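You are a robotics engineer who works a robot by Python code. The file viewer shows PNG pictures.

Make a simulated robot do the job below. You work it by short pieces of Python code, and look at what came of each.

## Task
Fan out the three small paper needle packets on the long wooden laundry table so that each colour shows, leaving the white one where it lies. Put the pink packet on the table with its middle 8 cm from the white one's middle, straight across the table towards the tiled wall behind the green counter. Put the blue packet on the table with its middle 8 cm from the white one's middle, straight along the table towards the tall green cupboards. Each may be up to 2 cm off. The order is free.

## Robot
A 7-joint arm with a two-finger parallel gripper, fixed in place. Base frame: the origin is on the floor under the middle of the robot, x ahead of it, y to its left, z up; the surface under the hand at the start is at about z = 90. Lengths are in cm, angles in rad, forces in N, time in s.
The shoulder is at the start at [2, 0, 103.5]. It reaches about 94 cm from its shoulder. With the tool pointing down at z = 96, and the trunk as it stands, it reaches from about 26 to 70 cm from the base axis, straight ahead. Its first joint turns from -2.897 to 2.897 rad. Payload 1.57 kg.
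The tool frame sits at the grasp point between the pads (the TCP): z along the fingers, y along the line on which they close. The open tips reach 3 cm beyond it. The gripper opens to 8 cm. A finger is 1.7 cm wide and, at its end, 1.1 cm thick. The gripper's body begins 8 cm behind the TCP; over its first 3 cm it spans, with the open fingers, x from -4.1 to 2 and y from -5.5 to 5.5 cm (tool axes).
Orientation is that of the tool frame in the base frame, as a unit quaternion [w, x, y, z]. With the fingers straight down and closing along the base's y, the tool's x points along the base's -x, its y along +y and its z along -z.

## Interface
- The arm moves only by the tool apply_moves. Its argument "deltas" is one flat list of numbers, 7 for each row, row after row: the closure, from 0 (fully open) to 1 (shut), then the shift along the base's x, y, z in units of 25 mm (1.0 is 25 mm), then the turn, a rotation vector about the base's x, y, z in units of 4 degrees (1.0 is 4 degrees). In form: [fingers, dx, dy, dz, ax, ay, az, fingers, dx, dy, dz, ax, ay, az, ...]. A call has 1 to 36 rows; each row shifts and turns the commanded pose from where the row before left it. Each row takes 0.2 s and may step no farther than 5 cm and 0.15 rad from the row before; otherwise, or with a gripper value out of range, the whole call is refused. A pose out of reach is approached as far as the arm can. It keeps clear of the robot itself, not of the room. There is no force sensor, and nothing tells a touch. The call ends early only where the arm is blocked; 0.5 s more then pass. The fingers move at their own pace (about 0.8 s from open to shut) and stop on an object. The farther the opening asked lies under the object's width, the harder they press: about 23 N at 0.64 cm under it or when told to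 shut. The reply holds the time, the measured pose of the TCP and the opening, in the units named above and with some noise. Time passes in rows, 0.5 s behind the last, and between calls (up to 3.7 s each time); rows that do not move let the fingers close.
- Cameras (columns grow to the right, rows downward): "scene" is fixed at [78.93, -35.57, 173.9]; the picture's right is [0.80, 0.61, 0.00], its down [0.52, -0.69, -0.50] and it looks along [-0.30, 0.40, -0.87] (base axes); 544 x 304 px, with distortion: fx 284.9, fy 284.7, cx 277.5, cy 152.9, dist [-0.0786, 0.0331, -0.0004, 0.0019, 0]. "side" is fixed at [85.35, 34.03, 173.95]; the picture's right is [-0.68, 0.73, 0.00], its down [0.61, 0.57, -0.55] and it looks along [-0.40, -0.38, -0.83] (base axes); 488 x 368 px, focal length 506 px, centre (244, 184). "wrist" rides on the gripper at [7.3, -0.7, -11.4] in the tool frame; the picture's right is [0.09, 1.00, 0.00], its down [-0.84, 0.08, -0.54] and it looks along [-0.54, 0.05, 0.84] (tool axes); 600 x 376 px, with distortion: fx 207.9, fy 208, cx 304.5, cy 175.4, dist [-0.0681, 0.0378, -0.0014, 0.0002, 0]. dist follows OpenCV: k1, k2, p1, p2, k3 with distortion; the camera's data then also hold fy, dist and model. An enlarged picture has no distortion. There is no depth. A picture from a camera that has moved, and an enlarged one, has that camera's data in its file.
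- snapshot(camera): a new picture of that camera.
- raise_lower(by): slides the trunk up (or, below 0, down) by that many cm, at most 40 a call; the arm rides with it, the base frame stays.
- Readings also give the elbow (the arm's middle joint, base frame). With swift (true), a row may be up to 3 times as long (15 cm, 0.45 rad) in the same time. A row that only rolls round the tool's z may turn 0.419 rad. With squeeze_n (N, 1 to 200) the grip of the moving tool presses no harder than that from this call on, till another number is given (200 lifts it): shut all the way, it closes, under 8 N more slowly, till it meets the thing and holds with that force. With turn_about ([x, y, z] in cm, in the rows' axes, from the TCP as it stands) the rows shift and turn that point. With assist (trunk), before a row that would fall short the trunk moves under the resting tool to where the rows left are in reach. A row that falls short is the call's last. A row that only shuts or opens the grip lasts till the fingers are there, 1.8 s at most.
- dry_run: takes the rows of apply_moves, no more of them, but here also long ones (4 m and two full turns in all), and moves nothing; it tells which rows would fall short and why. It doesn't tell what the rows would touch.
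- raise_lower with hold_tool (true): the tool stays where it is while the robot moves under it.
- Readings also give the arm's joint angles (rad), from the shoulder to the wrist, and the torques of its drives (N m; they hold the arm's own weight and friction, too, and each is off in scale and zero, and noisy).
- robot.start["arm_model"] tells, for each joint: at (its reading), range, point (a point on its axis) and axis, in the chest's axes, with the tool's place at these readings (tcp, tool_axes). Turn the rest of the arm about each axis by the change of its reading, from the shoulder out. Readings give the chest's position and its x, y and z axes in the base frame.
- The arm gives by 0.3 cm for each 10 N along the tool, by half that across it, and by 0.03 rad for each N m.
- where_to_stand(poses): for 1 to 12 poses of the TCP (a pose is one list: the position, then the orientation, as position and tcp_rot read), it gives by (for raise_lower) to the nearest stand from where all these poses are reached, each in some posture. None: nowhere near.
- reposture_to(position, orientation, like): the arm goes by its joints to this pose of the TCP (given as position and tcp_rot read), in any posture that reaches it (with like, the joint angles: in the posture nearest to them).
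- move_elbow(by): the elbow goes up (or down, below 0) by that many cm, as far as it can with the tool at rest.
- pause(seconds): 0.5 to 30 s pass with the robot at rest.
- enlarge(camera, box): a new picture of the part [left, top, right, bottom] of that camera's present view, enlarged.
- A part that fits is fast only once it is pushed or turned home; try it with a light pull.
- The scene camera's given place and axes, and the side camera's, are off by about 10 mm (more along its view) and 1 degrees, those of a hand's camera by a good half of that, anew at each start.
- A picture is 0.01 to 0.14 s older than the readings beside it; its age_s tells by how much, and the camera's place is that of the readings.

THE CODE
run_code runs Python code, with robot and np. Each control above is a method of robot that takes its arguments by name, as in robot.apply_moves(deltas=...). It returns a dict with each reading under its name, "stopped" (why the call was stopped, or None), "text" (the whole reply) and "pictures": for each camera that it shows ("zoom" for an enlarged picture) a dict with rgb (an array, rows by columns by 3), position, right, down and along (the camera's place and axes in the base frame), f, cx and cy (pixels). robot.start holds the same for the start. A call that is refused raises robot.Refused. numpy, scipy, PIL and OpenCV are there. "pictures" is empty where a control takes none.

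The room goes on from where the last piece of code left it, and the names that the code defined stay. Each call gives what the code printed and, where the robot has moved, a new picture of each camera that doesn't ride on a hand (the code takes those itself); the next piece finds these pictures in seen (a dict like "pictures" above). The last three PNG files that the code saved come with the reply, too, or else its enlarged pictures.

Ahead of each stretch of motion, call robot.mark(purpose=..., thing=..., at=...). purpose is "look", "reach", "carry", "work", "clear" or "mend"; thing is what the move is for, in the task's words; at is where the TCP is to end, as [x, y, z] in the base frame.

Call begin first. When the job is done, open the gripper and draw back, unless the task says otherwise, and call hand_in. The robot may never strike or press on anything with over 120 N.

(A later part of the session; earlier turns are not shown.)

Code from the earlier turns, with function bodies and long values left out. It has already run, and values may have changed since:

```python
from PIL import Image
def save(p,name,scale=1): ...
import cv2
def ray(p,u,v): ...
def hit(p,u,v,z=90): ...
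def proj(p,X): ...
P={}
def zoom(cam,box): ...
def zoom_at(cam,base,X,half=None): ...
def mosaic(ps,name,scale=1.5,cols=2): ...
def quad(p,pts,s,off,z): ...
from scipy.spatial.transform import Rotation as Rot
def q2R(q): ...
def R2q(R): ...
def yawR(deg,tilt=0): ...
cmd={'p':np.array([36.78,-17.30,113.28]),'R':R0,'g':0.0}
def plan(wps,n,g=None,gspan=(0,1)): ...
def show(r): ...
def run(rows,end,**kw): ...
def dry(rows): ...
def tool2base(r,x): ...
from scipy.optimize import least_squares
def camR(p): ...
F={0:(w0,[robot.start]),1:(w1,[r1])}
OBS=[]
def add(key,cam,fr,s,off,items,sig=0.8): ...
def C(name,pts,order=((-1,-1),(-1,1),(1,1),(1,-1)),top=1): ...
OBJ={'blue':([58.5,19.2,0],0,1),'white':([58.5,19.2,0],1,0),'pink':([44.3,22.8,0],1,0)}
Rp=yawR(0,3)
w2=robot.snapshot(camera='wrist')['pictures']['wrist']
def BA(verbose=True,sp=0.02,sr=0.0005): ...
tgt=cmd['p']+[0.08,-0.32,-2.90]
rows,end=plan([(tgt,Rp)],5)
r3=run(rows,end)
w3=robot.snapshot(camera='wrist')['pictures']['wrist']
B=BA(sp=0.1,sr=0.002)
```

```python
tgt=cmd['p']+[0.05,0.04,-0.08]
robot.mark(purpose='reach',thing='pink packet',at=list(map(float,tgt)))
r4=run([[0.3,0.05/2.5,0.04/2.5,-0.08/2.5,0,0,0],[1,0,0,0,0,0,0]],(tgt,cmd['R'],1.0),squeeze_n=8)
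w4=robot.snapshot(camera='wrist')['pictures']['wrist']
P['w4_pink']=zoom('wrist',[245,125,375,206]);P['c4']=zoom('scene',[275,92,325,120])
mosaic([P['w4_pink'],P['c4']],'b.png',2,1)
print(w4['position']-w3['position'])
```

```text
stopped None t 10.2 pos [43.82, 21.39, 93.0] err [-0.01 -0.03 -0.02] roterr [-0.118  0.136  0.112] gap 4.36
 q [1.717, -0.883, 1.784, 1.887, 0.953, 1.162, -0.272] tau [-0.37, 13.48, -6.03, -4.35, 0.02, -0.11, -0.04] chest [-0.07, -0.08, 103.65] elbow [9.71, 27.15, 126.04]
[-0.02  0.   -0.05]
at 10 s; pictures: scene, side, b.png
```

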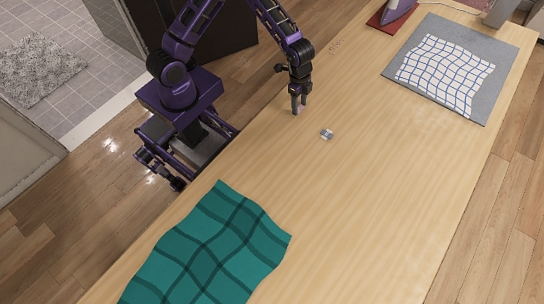

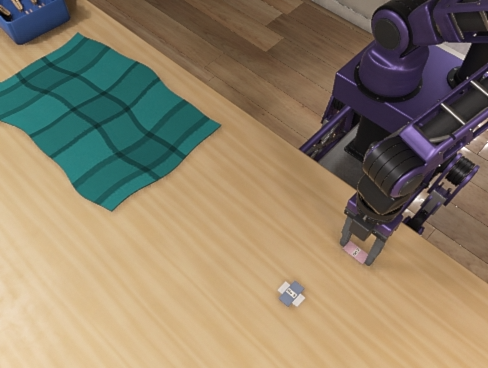

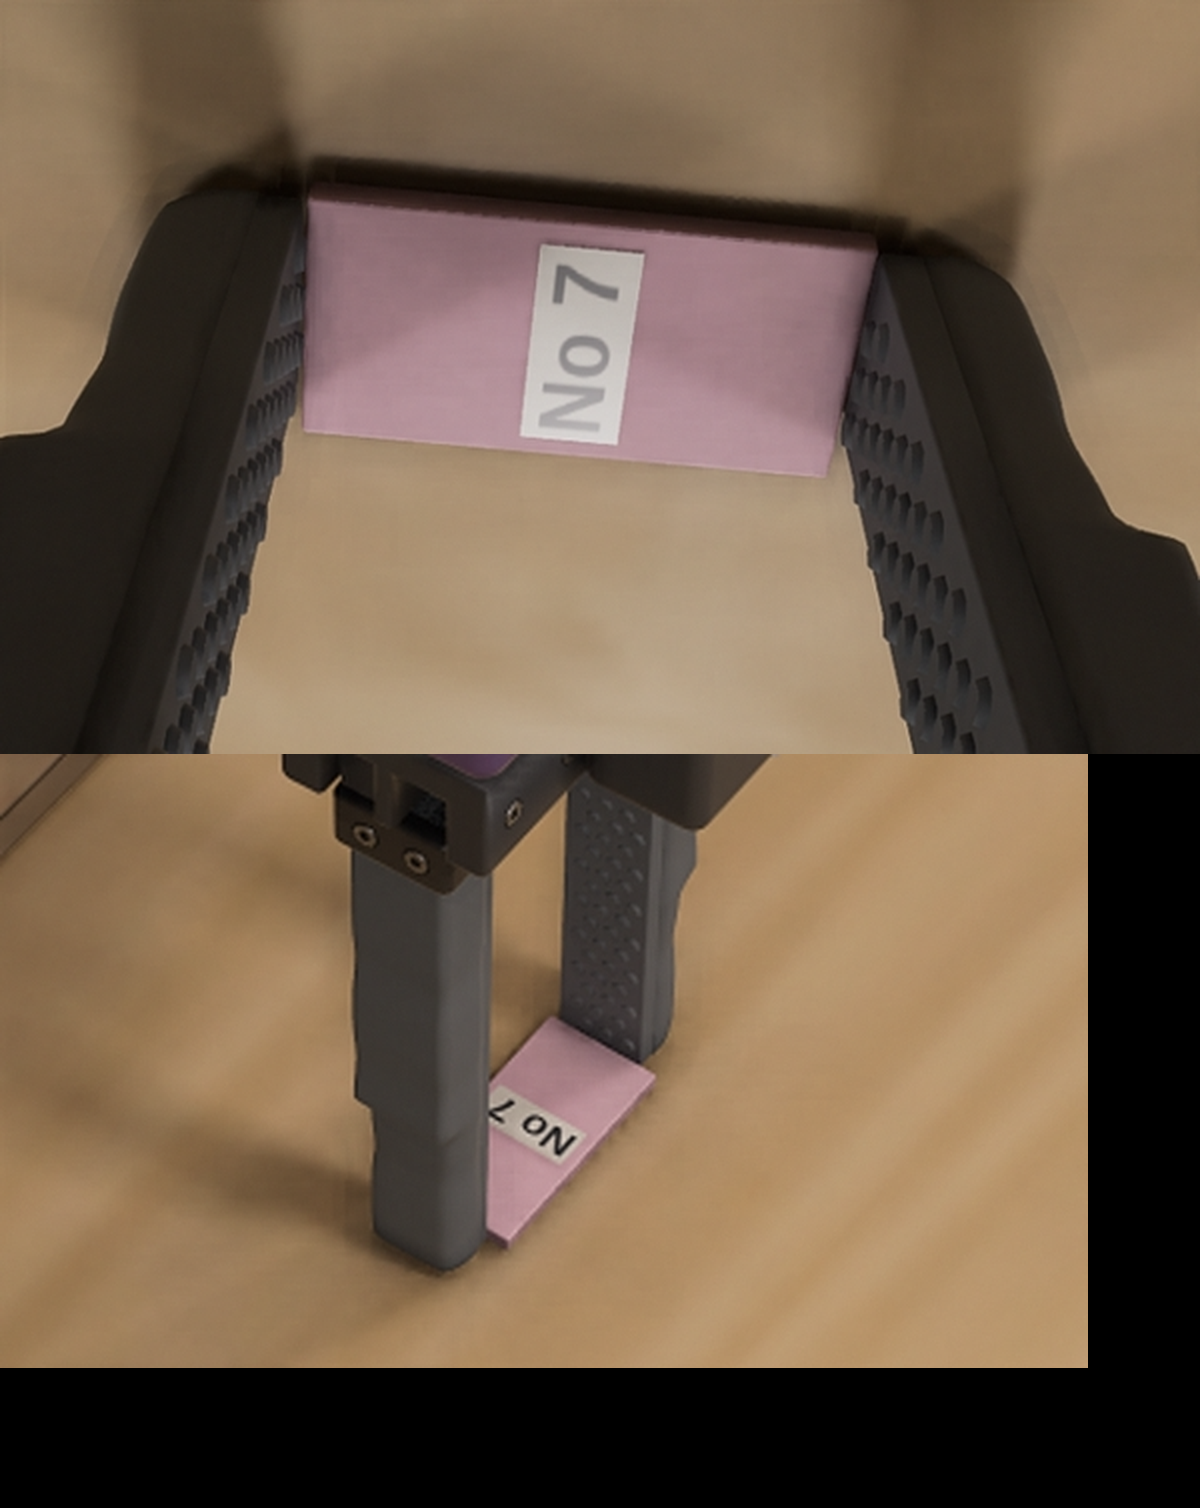

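```python
g=cmd['p'].copy()
pinkT=g+[21.88,-3.36,0]
rows,end=plan([(g+[0.4,-0.05,2.0],Rp),(g+[5,-0.7,4.0],Rp),(pinkT+[-5,0.7,4.0],Rp),(pinkT+[-0.6,0.1,2.2],Rp),(pinkT+[0,0,0.6],Rp)],15)
dry(rows)
d=robot.dry_run(deltas=[float(x) for x in np.vstack([rows,[[1,0,0,-0.7/2.5,0,0,0]]]).ravel()])['text'];print(d)
if 'every row' in d:
    robot.mark(purpose='carry',thing='pink packet',at=list(map(float,pinkT)))
    r5=run(rows,end)
    w5=robot.snapshot(camera='wrist')['pictures']['wrist']
    P['w5_pink']=zoom('wrist',[245,125,375,206]);P['w5_blue']=zoom_at('wrist',w5,[58,18,90],65)
    P['c5']=zoom('scene',[312,120,368,152]);P['s5']=zoom('side',[225,270,315,338])
    mosaic([P['w5_pink'],P['w5_blue']],'b.png',2,1);mosaic([P['s5'],P['c5']],'c.png',2,1)
```

```text
max step 2.5402171867889933 1.674823225556703e-33
every row is in reach
every row is in reach
stopped None t 13.7 pos [65.64, 18.13, 93.69] err [-0.07  0.07  0.07] roterr [ 0.    -0.093  0.   ] gap 4.33
 q [2.416, -1.157, 1.979, 0.965, 1.009, 1.447, -0.134] tau [-0.78, 20.89, -5.14, -3.98, 0.1, -0.21, -0.08] chest [-0.07, -0.08, 103.65] elbow [29.15, 19.58, 116.81]
at 14 s; pictures: scene, side, b.png, c.png
```

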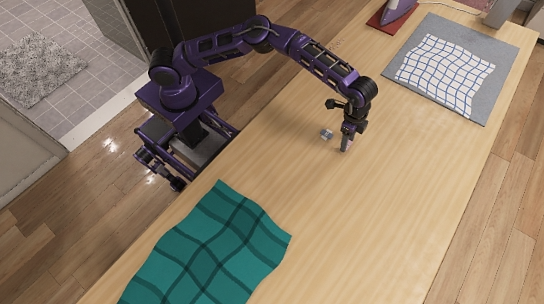

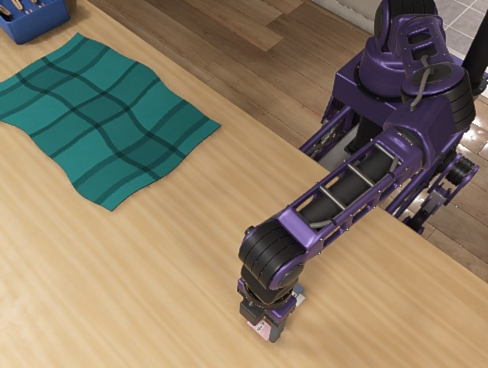

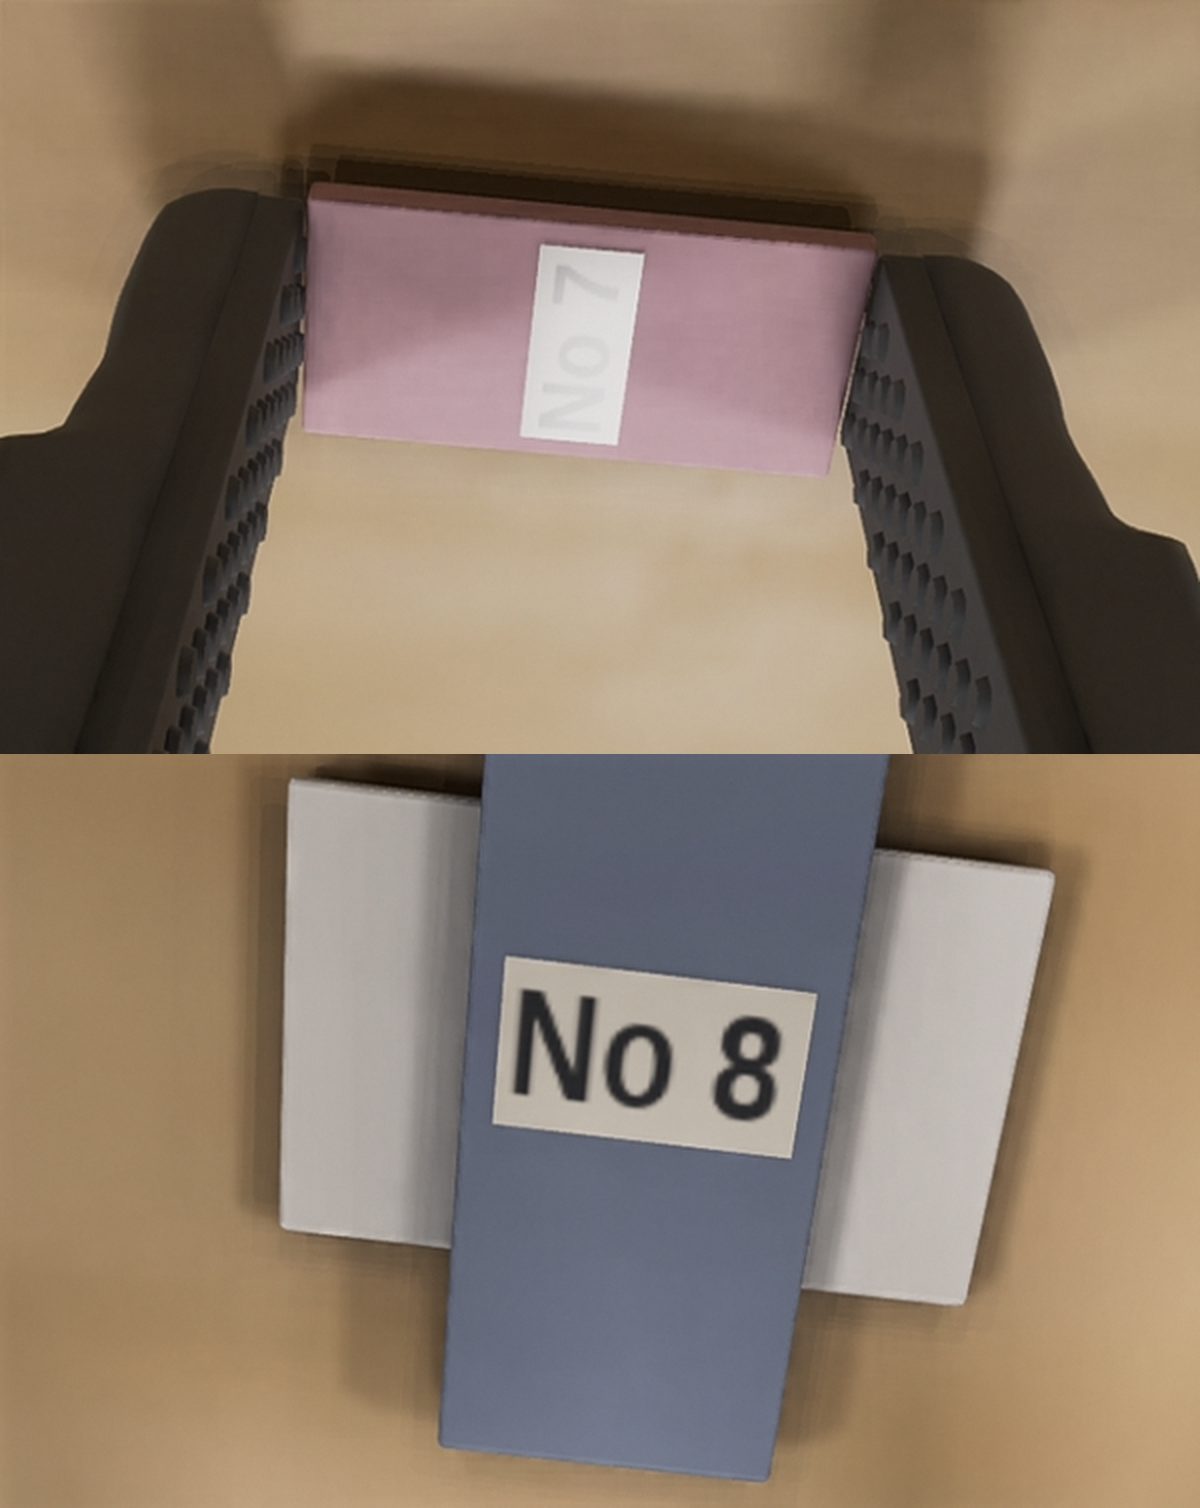

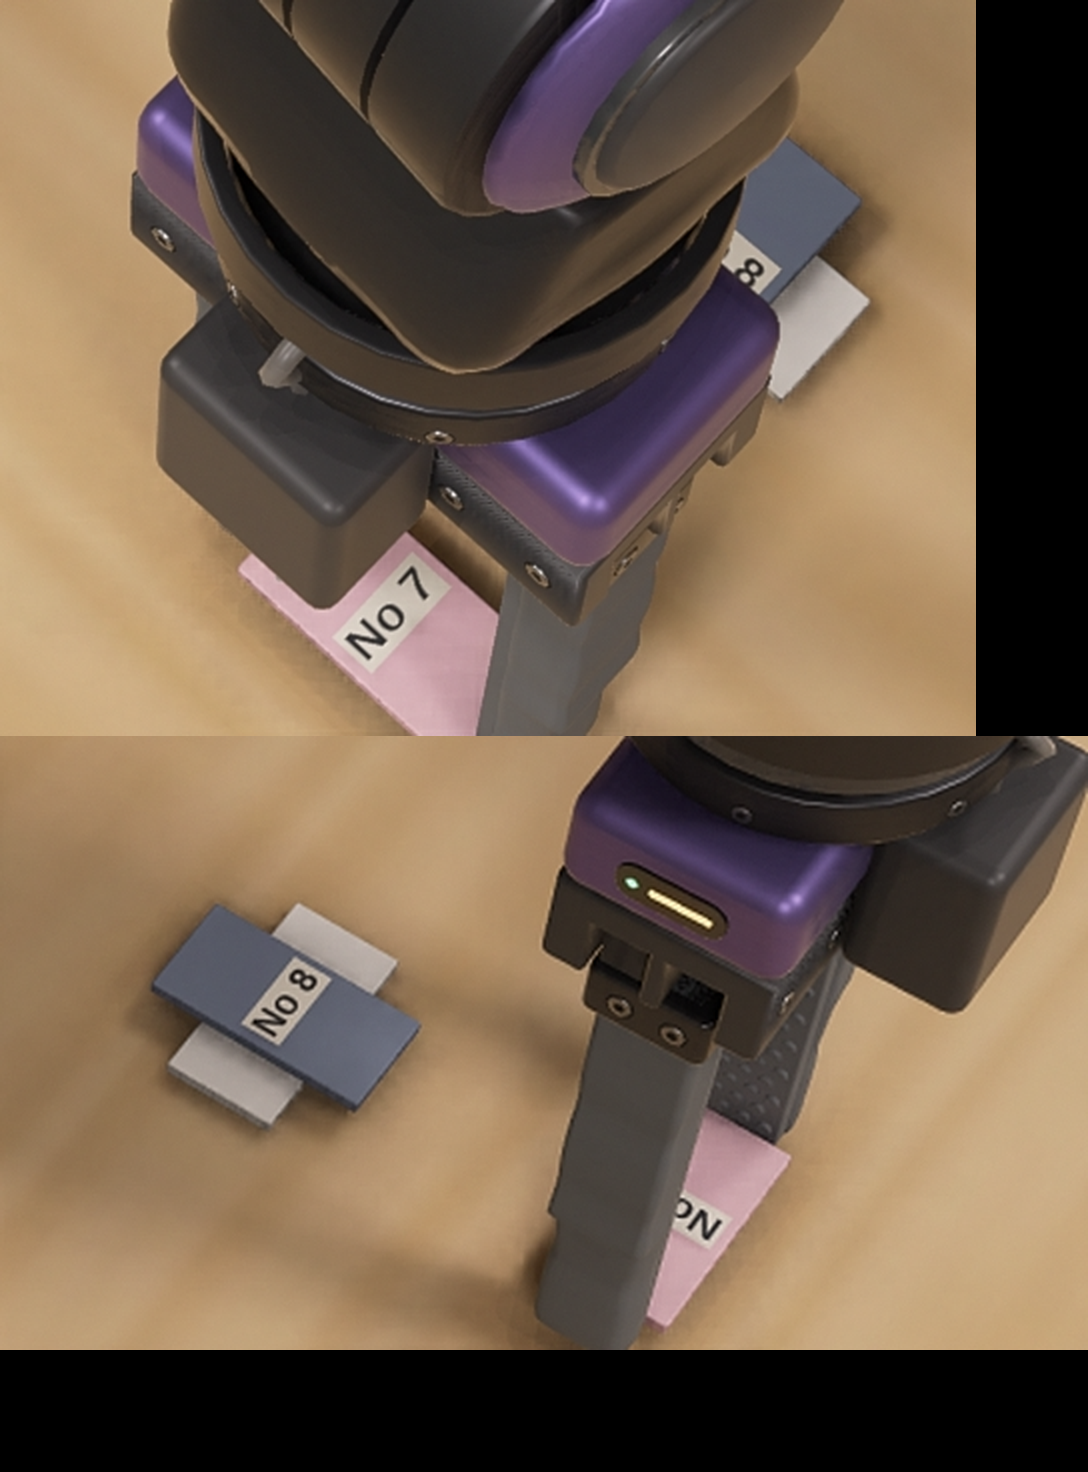

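```python
F[5]=(w5,[r5])
add('w5_blue','wrist',5,2,(0,754),C('blue',[None,None,(769,1481),(439,1446)])+C('white',[(289,779),(1055,874),(966,1305),(280,1228)]),1.5)
B=BA(sp=0.1,sr=0.002)
c=B['cam'](P['w5_pink'],'wrist',5)
for z in (90.8,90.9,91.0): quad(c,[(309,199),(877,252),(827,476),(304,431)],2,(0,0),z)
c=B['cam'](P['c5'],'scene')
print([hit(c,(u+.5)/2-.5,(v-736+.5)/2-.5,90.92) for u,v in [(791,1156),(665,1325)]])
print(w5['position']-w4['position'])
```

```text
rms 0.5548959770371373 cost 45.52879547005568 max 2.3754078823625946
wrist [-0.208 -0.545  0.847 -0.001 -0.005 -0.013]
table,L,W,t,hw,tipz,dgap [89.985  4.357  2.172  0.264  0.807  2.984  0.074] sd [0.076 0.012 0.007 0.006 0.006 0.05  0.011]
blue [57.96 17.95] 0.31476787918113547
white [57.943 17.945] 0.3015699358253071
pink [44.064 21.393] 0.27864871728445006
tool [65.554 18.131 93.767] tip clearance [0.849 0.844 0.763 0.758] sd 0.04992359509059316
frames [[ 0.07   0.019  0.007  0.001  0.001 -0.001]
 [-0.108 -0.059  0.064 -0.001  0.    -0.   ]
 [ 0.072 -0.03  -0.074  0.001 -0.    -0.001]
 [-0.034  0.01   0.007  0.    -0.001  0.001]
 [-0.001  0.051  0.005  0.     0.     0.   ]]

 centre [65.944 18.137 90.8  ] len [4.414 2.17  4.413 2.182] ang [90.247  0.341 90.401  0.366]
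 centre [65.881 18.131 90.9  ] len [4.38  2.153 4.379 2.165] ang [90.247  0.341 90.401  0.366]
 centre [65.818 18.124 91.   ] len [4.346 2.137 4.345 2.148] ang [90.247  0.341 90.401  0.366]
[array([66.934, 20.33 , 90.92 ]), array([66.926, 15.999, 90.92 ])]
[21.74 -3.21  0.7 ]
at 14 s; pictures: none, as the robot has not moved
```

```python
tgt=cmd['p']+[0.08,-0.12,-0.69]
rows,end=plan([(tgt,Rp)],3)
robot.mark(purpose='carry',thing='pink packet',at=list(map(float,tgt)))
r6=run(rows,end)
w6=robot.snapshot(camera='wrist')['pictures']['wrist']
print(w6['position']-w5['position'])
P['w6_pink']=zoom('wrist',[245,125,375,206])
if abs((w6['position']-w5['position'])[2]+0.69)<0.15:
    robot.mark(purpose='clear',thing='pink packet',at=list(map(float,tgt)))
    r7=run([[0.22,0,0,0,0,0,0]],(tgt,Rp,0.22))
    P['w7_pink']=zoom('wrist',[245,125,375,206])
    mosaic([P['w6_pink'],P['w7_pink']],'a.png',1.5,1)
    if r7['finger_gap']>5.8:
        Rb=yawR(-89.7,0)
        rows,end=plan([(tgt+[-0.2,0,1.8],yawR(-2,3)),([63,18,96.3],yawR(-35,2)),([59.3,18,96.0],yawR(-75,0.5)),([57.96,17.95,94.6],Rb)],20)
        dry(rows)
        robot.mark(purpose='reach',thing='blue packet',at=[57.96,17.95,93.2])
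        r8=run(rows,end)
        w8=robot.snapshot(camera='wrist')['pictures']['wrist'];F[8]=(w8,[r8])
        P['w8_blue']=zoom('wrist',[235,110,385,204]);P['c8']=zoom('scene',[305,118,361,150]);P['w8_pink']=zoom_at('wrist',w8,[66,18,90.2],55)
        mosaic([P['w8_blue'],P['w8_pink']],'b.png',2,1);save(P['c8'],'c.png',2)
```

```text
stopped None t 14.6 pos [65.83, 18.09, 93.0] err [0.04 0.15 0.07] roterr [ 0.    -0.093  0.   ] gap 4.33
 q [2.421, -1.168, 1.984, 0.963, 1.014, 1.436, -0.136] tau [-0.25, 19.33, -4.58, -3.36, 0.04, -0.15, -0.08] chest [-0.08, -0.08, 103.65] elbow [29.45, 19.94, 116.52]
[ 0.08 -0.13 -0.75]
stopped None t 15.2 pos [65.79, 18.07, 92.96] err [-0.    0.13  0.03] roterr [ 0.    -0.093  0.   ] gap 6.19
 q [2.421, -1.168, 1.984, 0.963, 1.014, 1.436, -0.134] tau [1.44, 19.41, -5.26, -2.87, -0.39, -0.21, -0.07] chest [-0.09, -0.07, 103.65] elbow [29.64, 19.65, 116.32]
max step 0.7219150968619332 0.13368320797720834
every row is in reach
stopped None t 19.6 pos [58.0, 17.91, 94.56] err [ 0.04 -0.04 -0.04] roterr [ 0.081 -0.081 -0.138] gap 6.24
 q [2.169, -1.154, 1.749, 1.326, 1.124, 1.51, 1.264] tau [-0.26, 18.61, -7.06, -3.23, -0.02, -0.03, -0.03] chest [-0.07, -0.08, 103.65] elbow [23.58, 25.54, 117.66]
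at 20 s; pictures: scene, side, a.png, b.png, c.png
```

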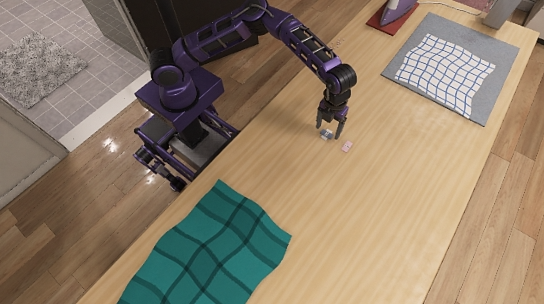

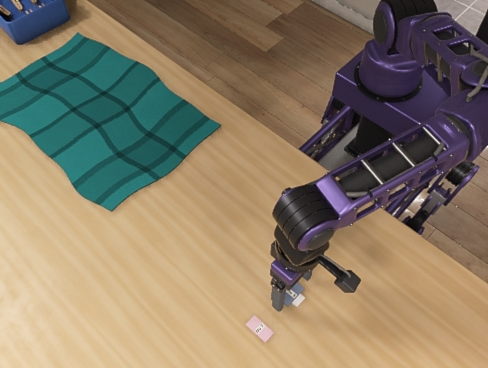

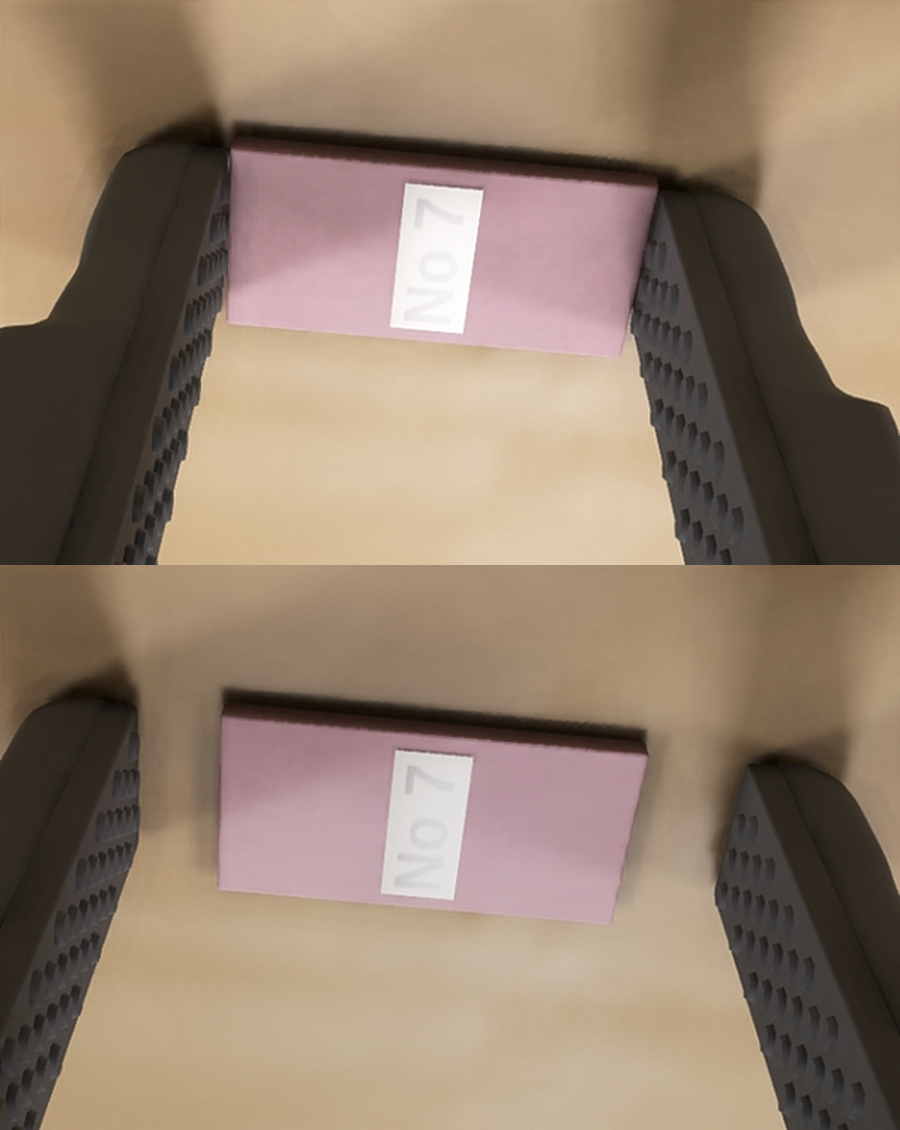

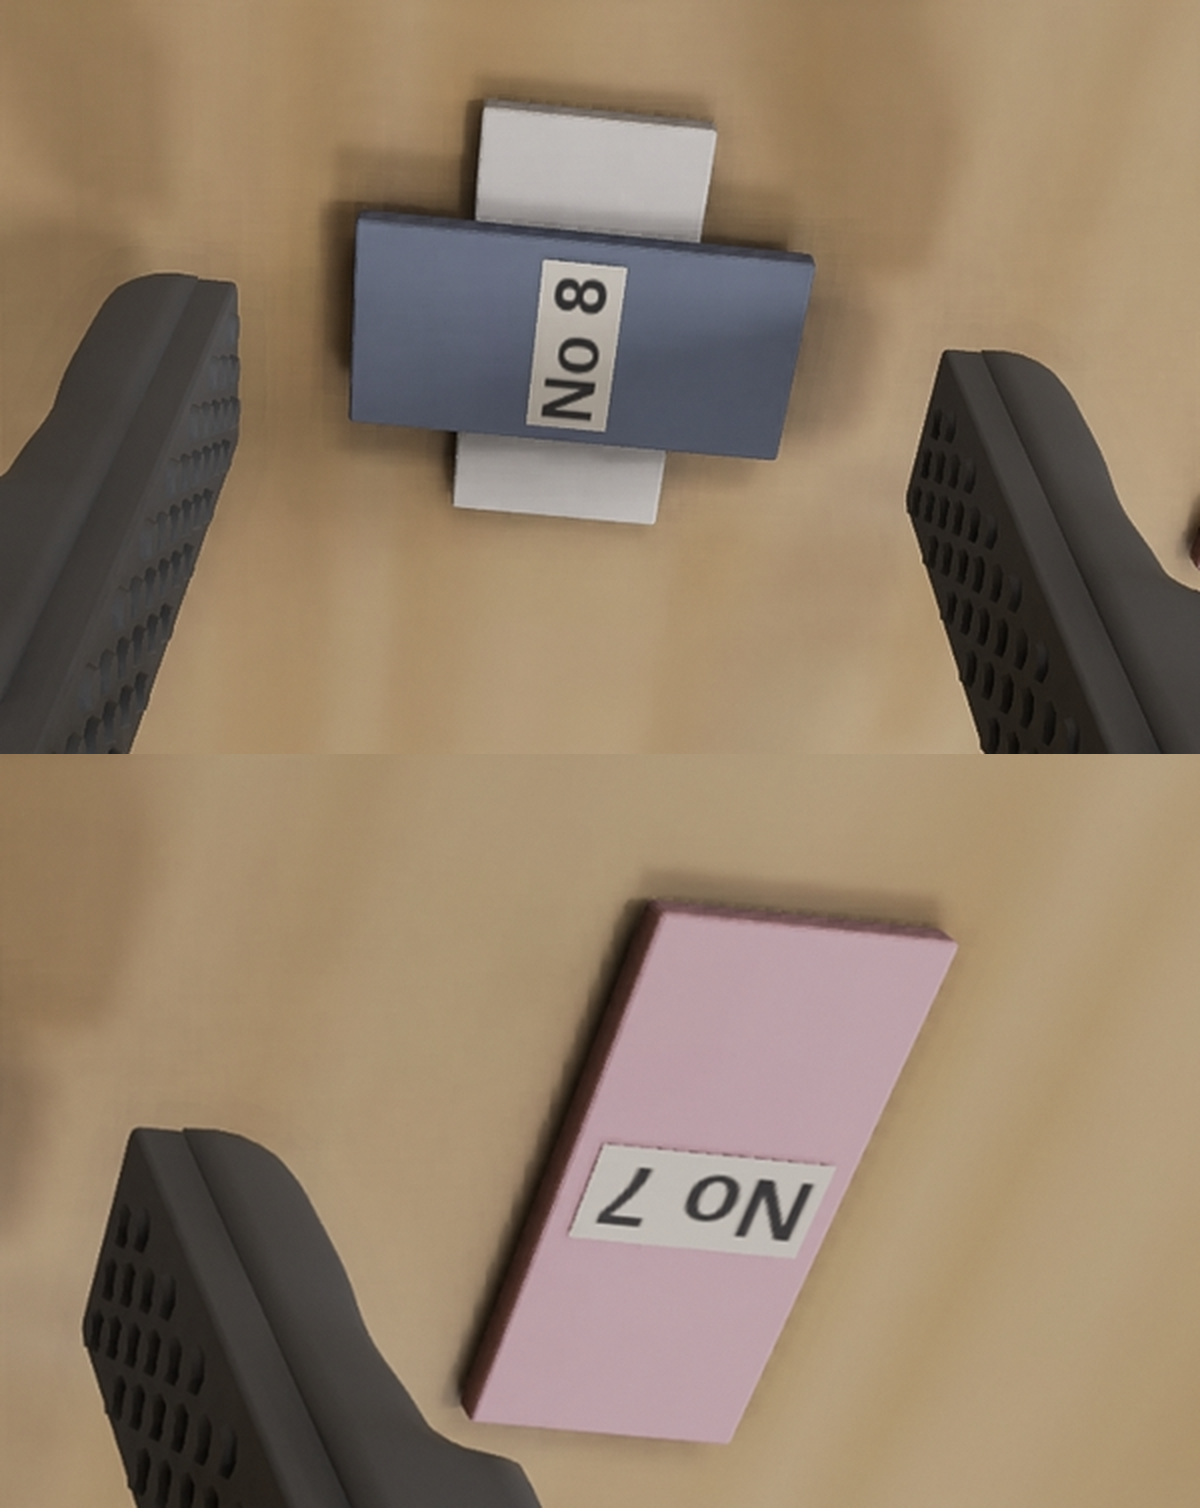

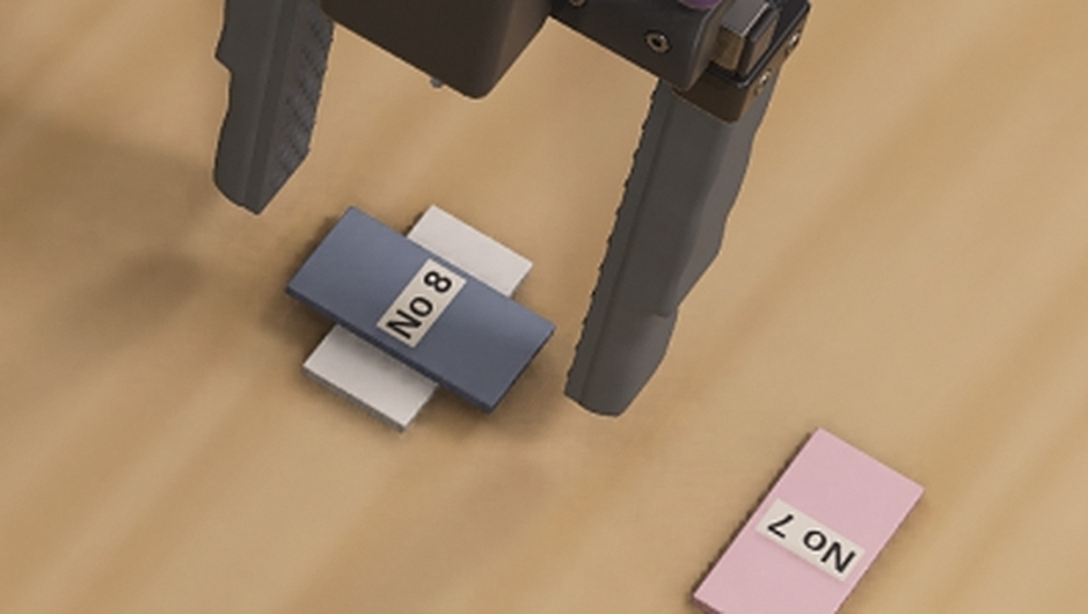

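```python
OBJ['pink2']=([66,18,0],1,0)
# in this view: left is -x, up is +y
add('w8_blue','wrist',8,2,(0,0),C('blue',[(350,420),(358,224),(815,267),(777,460)])+C('blue',[None,(362,211),(812,255)],top=0)+C('white',[(454,506),(483,108),(717,131),(654,524)])+[(('tip',1,-1,6.22),(236,283)),(('tip',-1,-1,6.22),(239,435)),(('tip',1,1,6.22),(944,351)),(('tip',-1,1,6.22),(907,504))],1.0)
add('w8_pink','wrist',8,2,(0,754),C('pink2',[(473,1421),(663,912),(959,944),(730,1444)])+C('pink2',[(462,1407),(650,900)],top=0),1.3)
add('c8','scene',8,2,(0,0),C('blue',[(287,288),(352,206),(556,326),(492,405)])+C('white',[(304,365),(433,205),(533,263),(404,426)])+C('pink2',[(693,596),(820,428),(925,487)])+[(('tip',-1,-1,6.22),(258,213)),(('tip',1,-1,6.22),(308,157)),(('tip',-1,1,6.22),(565,393))],1.0)
B=BA(sp=0.1,sr=0.002)
print(np.mean([B['point'](('tip',a,b,6.22),8) for a in (-1,1) for b in (-1,1)],0))
```

```text
rms 0.587510916376336 cost 62.130353137595506 max 2.668313444867607
wrist [-0.217 -0.539  0.864 -0.001 -0.005 -0.013]
table,L,W,t,hw,tipz,dgap [89.979  4.36   2.168  0.267  0.805  2.983  0.08 ] sd [0.071 0.011 0.007 0.005 0.006 0.05  0.01 ]
blue [57.981 17.948] 0.3294380149458828
white [57.969 17.947] 0.31523933977641794
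pink [44.081 21.392] 0.28707171243907065
pink2 [66.093 18.051] 0.37761137460264205
tool [58.038 17.979 94.597] tip clearance [1.621 1.643 1.626 1.647] sd 0.02346009741984103
frames [[ 0.066  0.016  0.017  0.001  0.001 -0.001]
 [-0.111 -0.051  0.067 -0.001 -0.    -0.   ]
 [ 0.069 -0.025 -0.066  0.001 -0.    -0.001]
 [-0.035  0.014  0.016  0.    -0.001  0.001]
 [ 0.006  0.061  0.008  0.     0.     0.   ]
 [ 0.001 -0.022 -0.033  0.     0.    -0.   ]]

[58.048 17.987 91.614]
at 20 s; pictures: none, as the robot has not moved
```

```python
tgt=cmd['p']+[-0.06,-0.03,-1.42]
rows,end=plan([(tgt,Rb)],4)
robot.mark(purpose='reach',thing='blue packet',at=list(map(float,tgt)))
r9=run(rows,end)
w9=robot.snapshot(camera='wrist')['pictures']['wrist']
dz=(w9['position']-w8['position']);print(dz)
P['w9_blue']=zoom('wrist',[235,110,385,204])
if abs(dz[2]+1.42)<0.12 and np.abs(dz[:2]).max()<0.3:
    r10=run([[1,0,0,0,0,0,0]],(tgt,Rb,1.0),squeeze_n=8)
    w10=robot.snapshot(camera='wrist')['pictures']['wrist']
    P['w10_blue']=zoom('wrist',[235,110,385,204]);P['c10']=zoom('scene',[305,118,361,150])
    mosaic([P['w9_blue'],P['w10_blue']],'b.png',2,1);save(P['c10'],'c.png',2)
    print(w10['position']-w8['position'])
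else: save(P['w9_blue'],'b.png',2)
```

```text
stopped None t 20.7 pos [57.87, 17.95, 93.18] err [-0.03  0.03  0.  ] roterr [ 0.163 -0.162  0.024] gap 6.24
 q [2.166, -1.169, 1.761, 1.349, 1.136, 1.485, 1.25] tau [-0.49, 18.74, -6.76, -3.13, 0.05, -0.14, -0.03] chest [-0.07, -0.08, 103.65] elbow [23.87, 25.78, 117.07]
[-0.16 -0.13 -1.48]
stopped None t 22.5 pos [57.87, 17.96, 93.18] err [-0.03  0.04  0.  ] roterr [ 0.163 -0.162  0.024] gap 4.34
 q [2.166, -1.168, 1.761, 1.349, 1.136, 1.485, 1.25] tau [-0.26, 18.64, -7.0, -3.27, -0.01, -0.07, -0.04] chest [-0.07, -0.08, 103.65] elbow [23.87, 25.78, 117.07]
[-0.17 -0.12 -1.48]
at 23 s; pictures: scene, side, b.png, c.png
```

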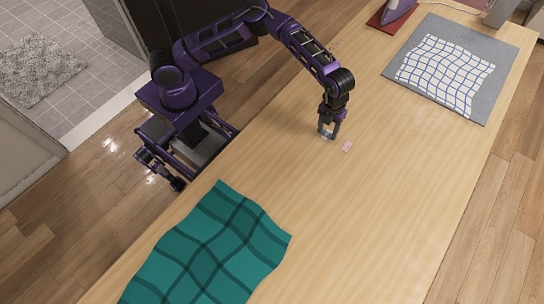

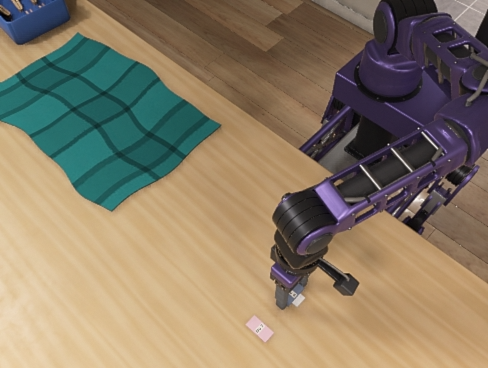

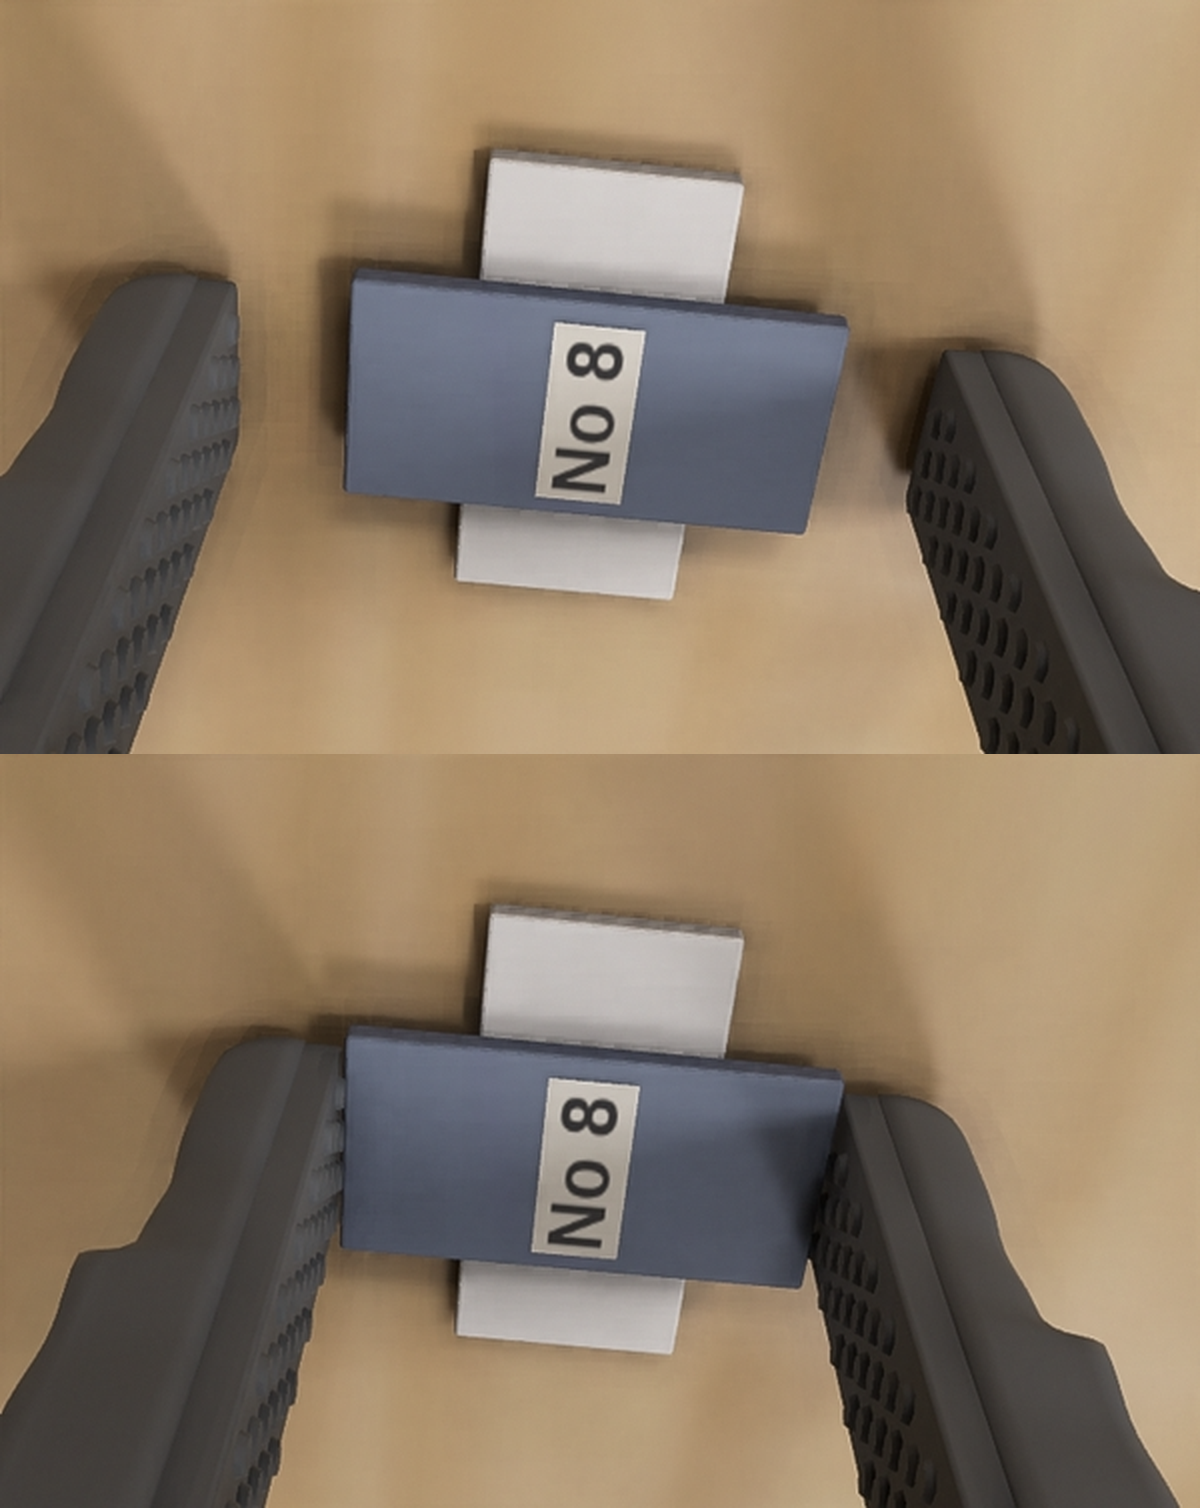

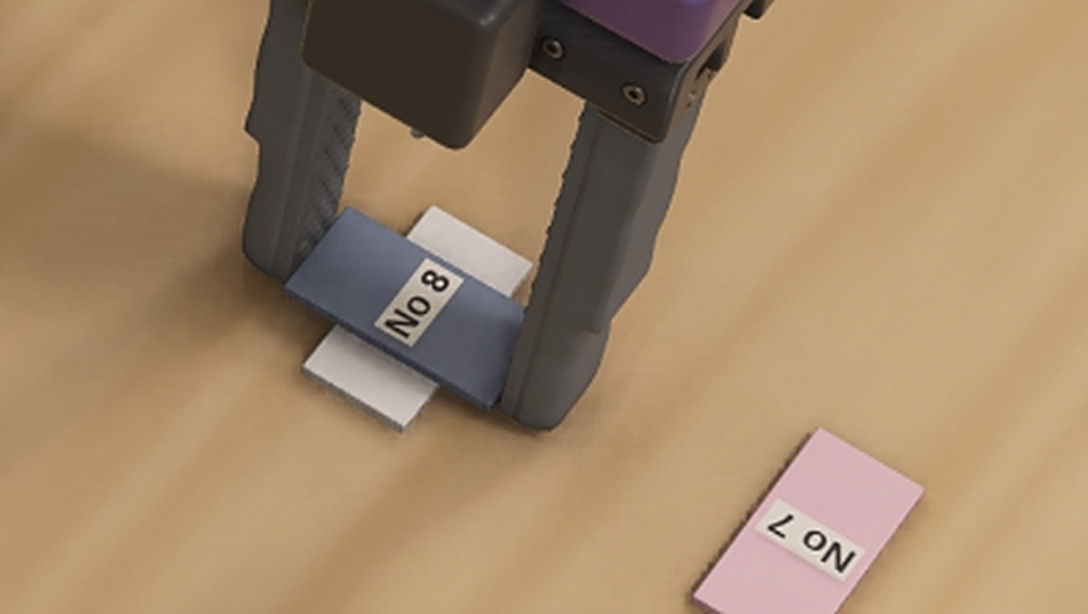

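```python
g=cmd['p'].copy()
blueT=g+[0.08,-8.0,-0.2]
rows,end=plan([(g+[0,-0.15,1.2],Rb),(g+[0.02,-2.2,2.3],Rb),(g+[0.06,-5.8,2.3],Rb),(blueT+[0,0.15,1.3],Rb),(blueT,Rb)],11)
dry(rows)
robot.mark(purpose='carry',thing='blue packet',at=list(map(float,blueT)))
r11=run(rows,end)
w11=robot.snapshot(camera='wrist')['pictures']['wrist']
print(w11['position']-w10['position'])
P['w11_blue']=zoom('wrist',[235,110,385,204]);P['c11']=zoom('scene',[295,120,365,162])
save(P['w11_blue'],'a.png',2);save(w11,'b.png',2);save(P['c11'],'c.png',2)
```

```text
max step 1.4718507877639153 0.0
every row is in reach
stopped None t 25.1 pos [58.06, 10.01, 92.98] err [0.08 0.09 0.  ] roterr [ 0.163 -0.162  0.024] gap 4.34
 q [2.251, -1.14, 1.761, 1.445, 1.117, 1.452, 1.08] tau [-0.05, 17.36, -6.74, -2.91, -0.03, -0.11, -0.07] chest [-0.07, -0.08, 103.65] elbow [25.46, 23.45, 118.07]
[ 0.04 -7.74 -0.17]
at 25 s; pictures: scene, side, a.png, b.png, c.png
```

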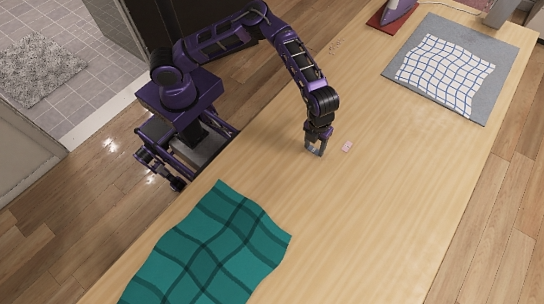

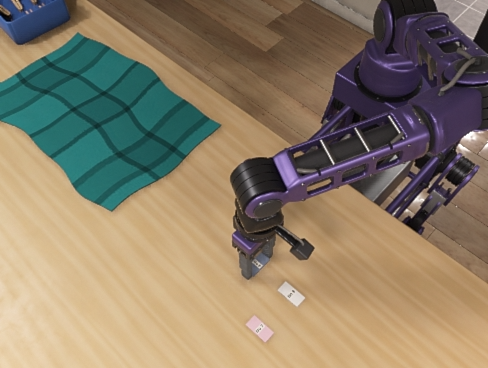

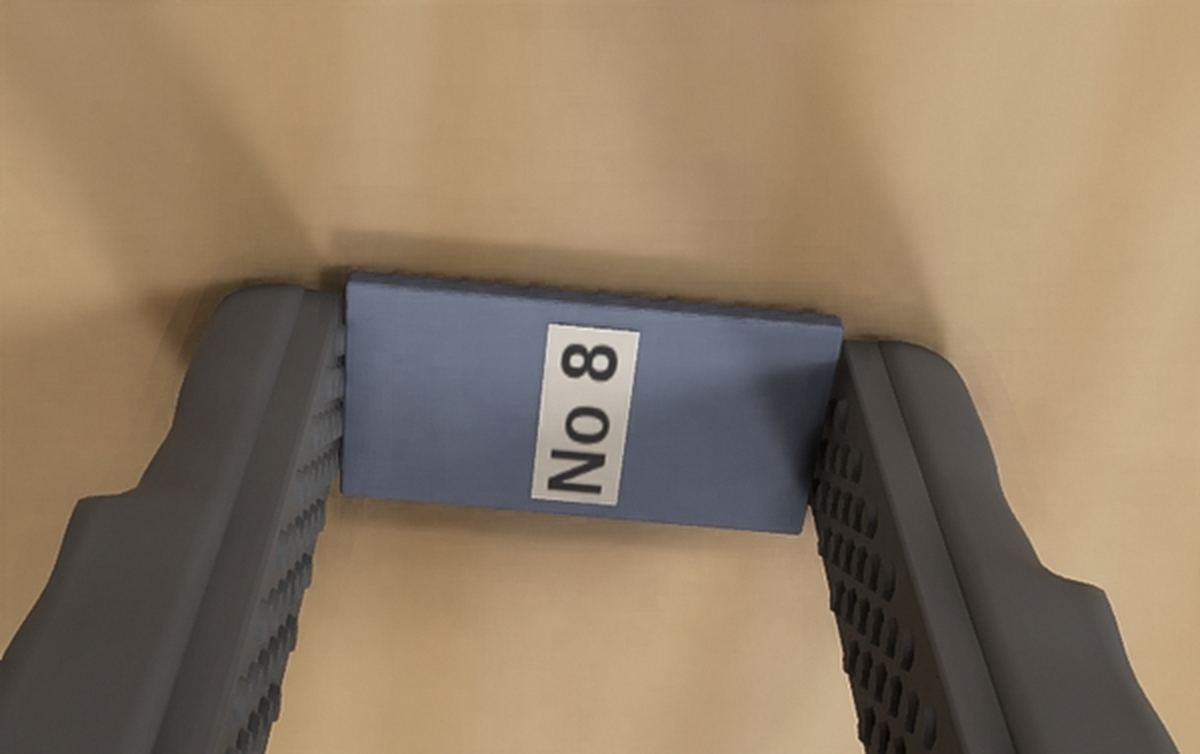

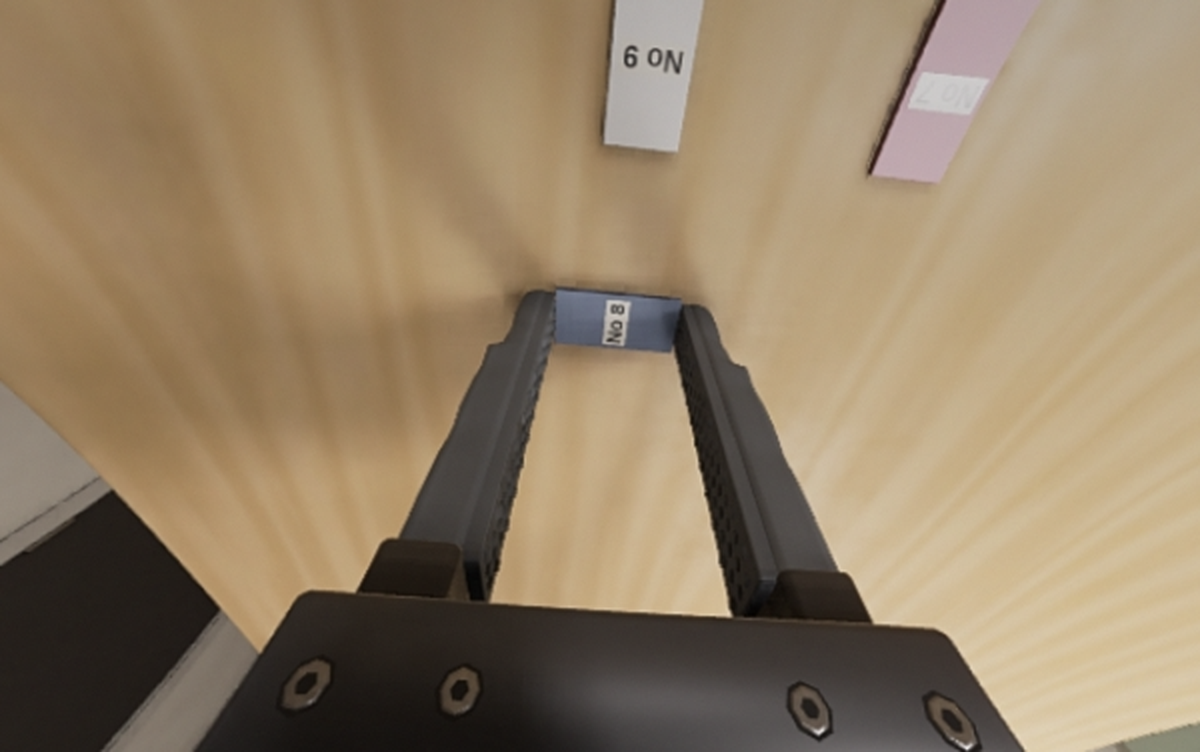

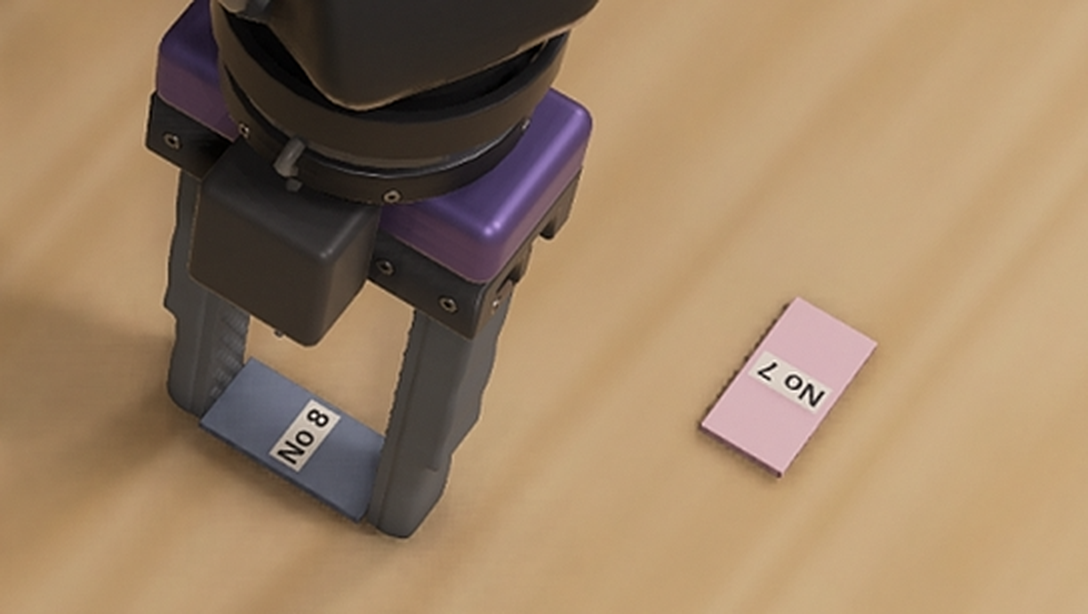

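```python
p=cmd['p'].copy();fin=p+[-7,-3,14]
robot.mark(purpose='clear',thing='blue packet',at=list(map(float,fin)))
cmd['g']=0.22
rows,end=plan([(p+[0,0,3],Rb),(p+[-2.2,-1,8.5],Rb),(fin,Rb)],9,g=0.0,gspan=(0.2,0.7))
rows=np.vstack([[[0.22,0,0,0,0,0,0]],rows])
dry(rows)
r12=run(rows,end)
w12=robot.snapshot(camera='wrist')['pictures']['wrist']
P['c12']=zoom('scene',[298,120,368,162]);P['s12']=zoom('side',[220,245,340,350])
save(P['c12'],'a.png',2);save(P['s12'],'b.png',2)
from scipy import ndimage as ni
def centres(p,cam):
    c=B['cam'](p,cam);im=np.array(p['rgb']).astype(float);R_,G_,B_=im[...,0],im[...,1],im[...,2]
    m=(B_/(R_+1)>0.78)&(im.sum(2)>180);m=ni.binary_fill_holes(ni.binary_closing(ni.binary_opening(m),iterations=3))
    l,n=ni.label(m)
    for i in range(1,n+1):
        v,u=np.nonzero(l==i)
        if len(u)<800: continue
        cnt=cv2.findContours((l==i).astype(np.uint8),cv2.RETR_EXTERNAL,cv2.CHAIN_APPROX_NONE)[0][0][:,0]
        W=np.array([hit(c,a,b,90.2)[:2] for a,b in cnt],np.float32)
        (cx,cy),(w,h),a=cv2.minAreaRect(W)
        print(cam,'colour',im[v,u].mean(0).round(),'centre %.2f %.2f size %.2f %.2f ang %.1f'%(cx,cy,w,h,a))
centres(P['c12'],'scene');centres(P['s12'],'side')
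a=np.array(robot.start['pictures']['scene']['rgb']);b=np.array(robot.snapshot(camera='scene')['pictures']['scene']['rgb'])
Image.fromarray(np.vstack([a,b]).astype(np.uint8)).resize((1088,1216),Image.LANCZOS).save('c.png')
```

```text
max step 2.6765963218867226 0.0
every row is in reach
stopped None t 27.7 pos [51.02, 6.99, 107.22] err [0.04 0.07 0.24] roterr [ 0.001 -0.324  0.024] gap 7.88
 q [2.107, -0.909, 1.525, 1.545, 0.913, 1.618, 1.021] tau [-0.02, 13.59, -5.98, -4.83, 0.0, 0.03, -0.02] chest [-0.11, 0.01, 103.35] elbow [19.48, 22.73, 125.41]
scene colour [77. 73. 69.] centre 50.41 16.91 size 2.43 4.91 ang 29.5
scene colour [206. 195. 188.] centre 57.97 17.94 size 2.22 4.46 ang 0.3
scene colour [211. 179. 181.] centre 66.07 18.08 size 2.17 4.36 ang 0.2
scene colour [128. 129. 140.] centre 57.94 10.03 size 4.44 2.22 ang 0.7
side colour [134. 136. 147.] centre 57.96 9.96 size 4.47 2.24 ang 0.7
side colour [215. 207. 200.] centre 57.99 17.92 size 2.26 4.43 ang 0.3
side colour [219. 189. 191.] centre 66.09 18.01 size 2.20 4.37 ang 0.6
at 28 s; pictures: scene, side, a.png, b.png, c.png
```

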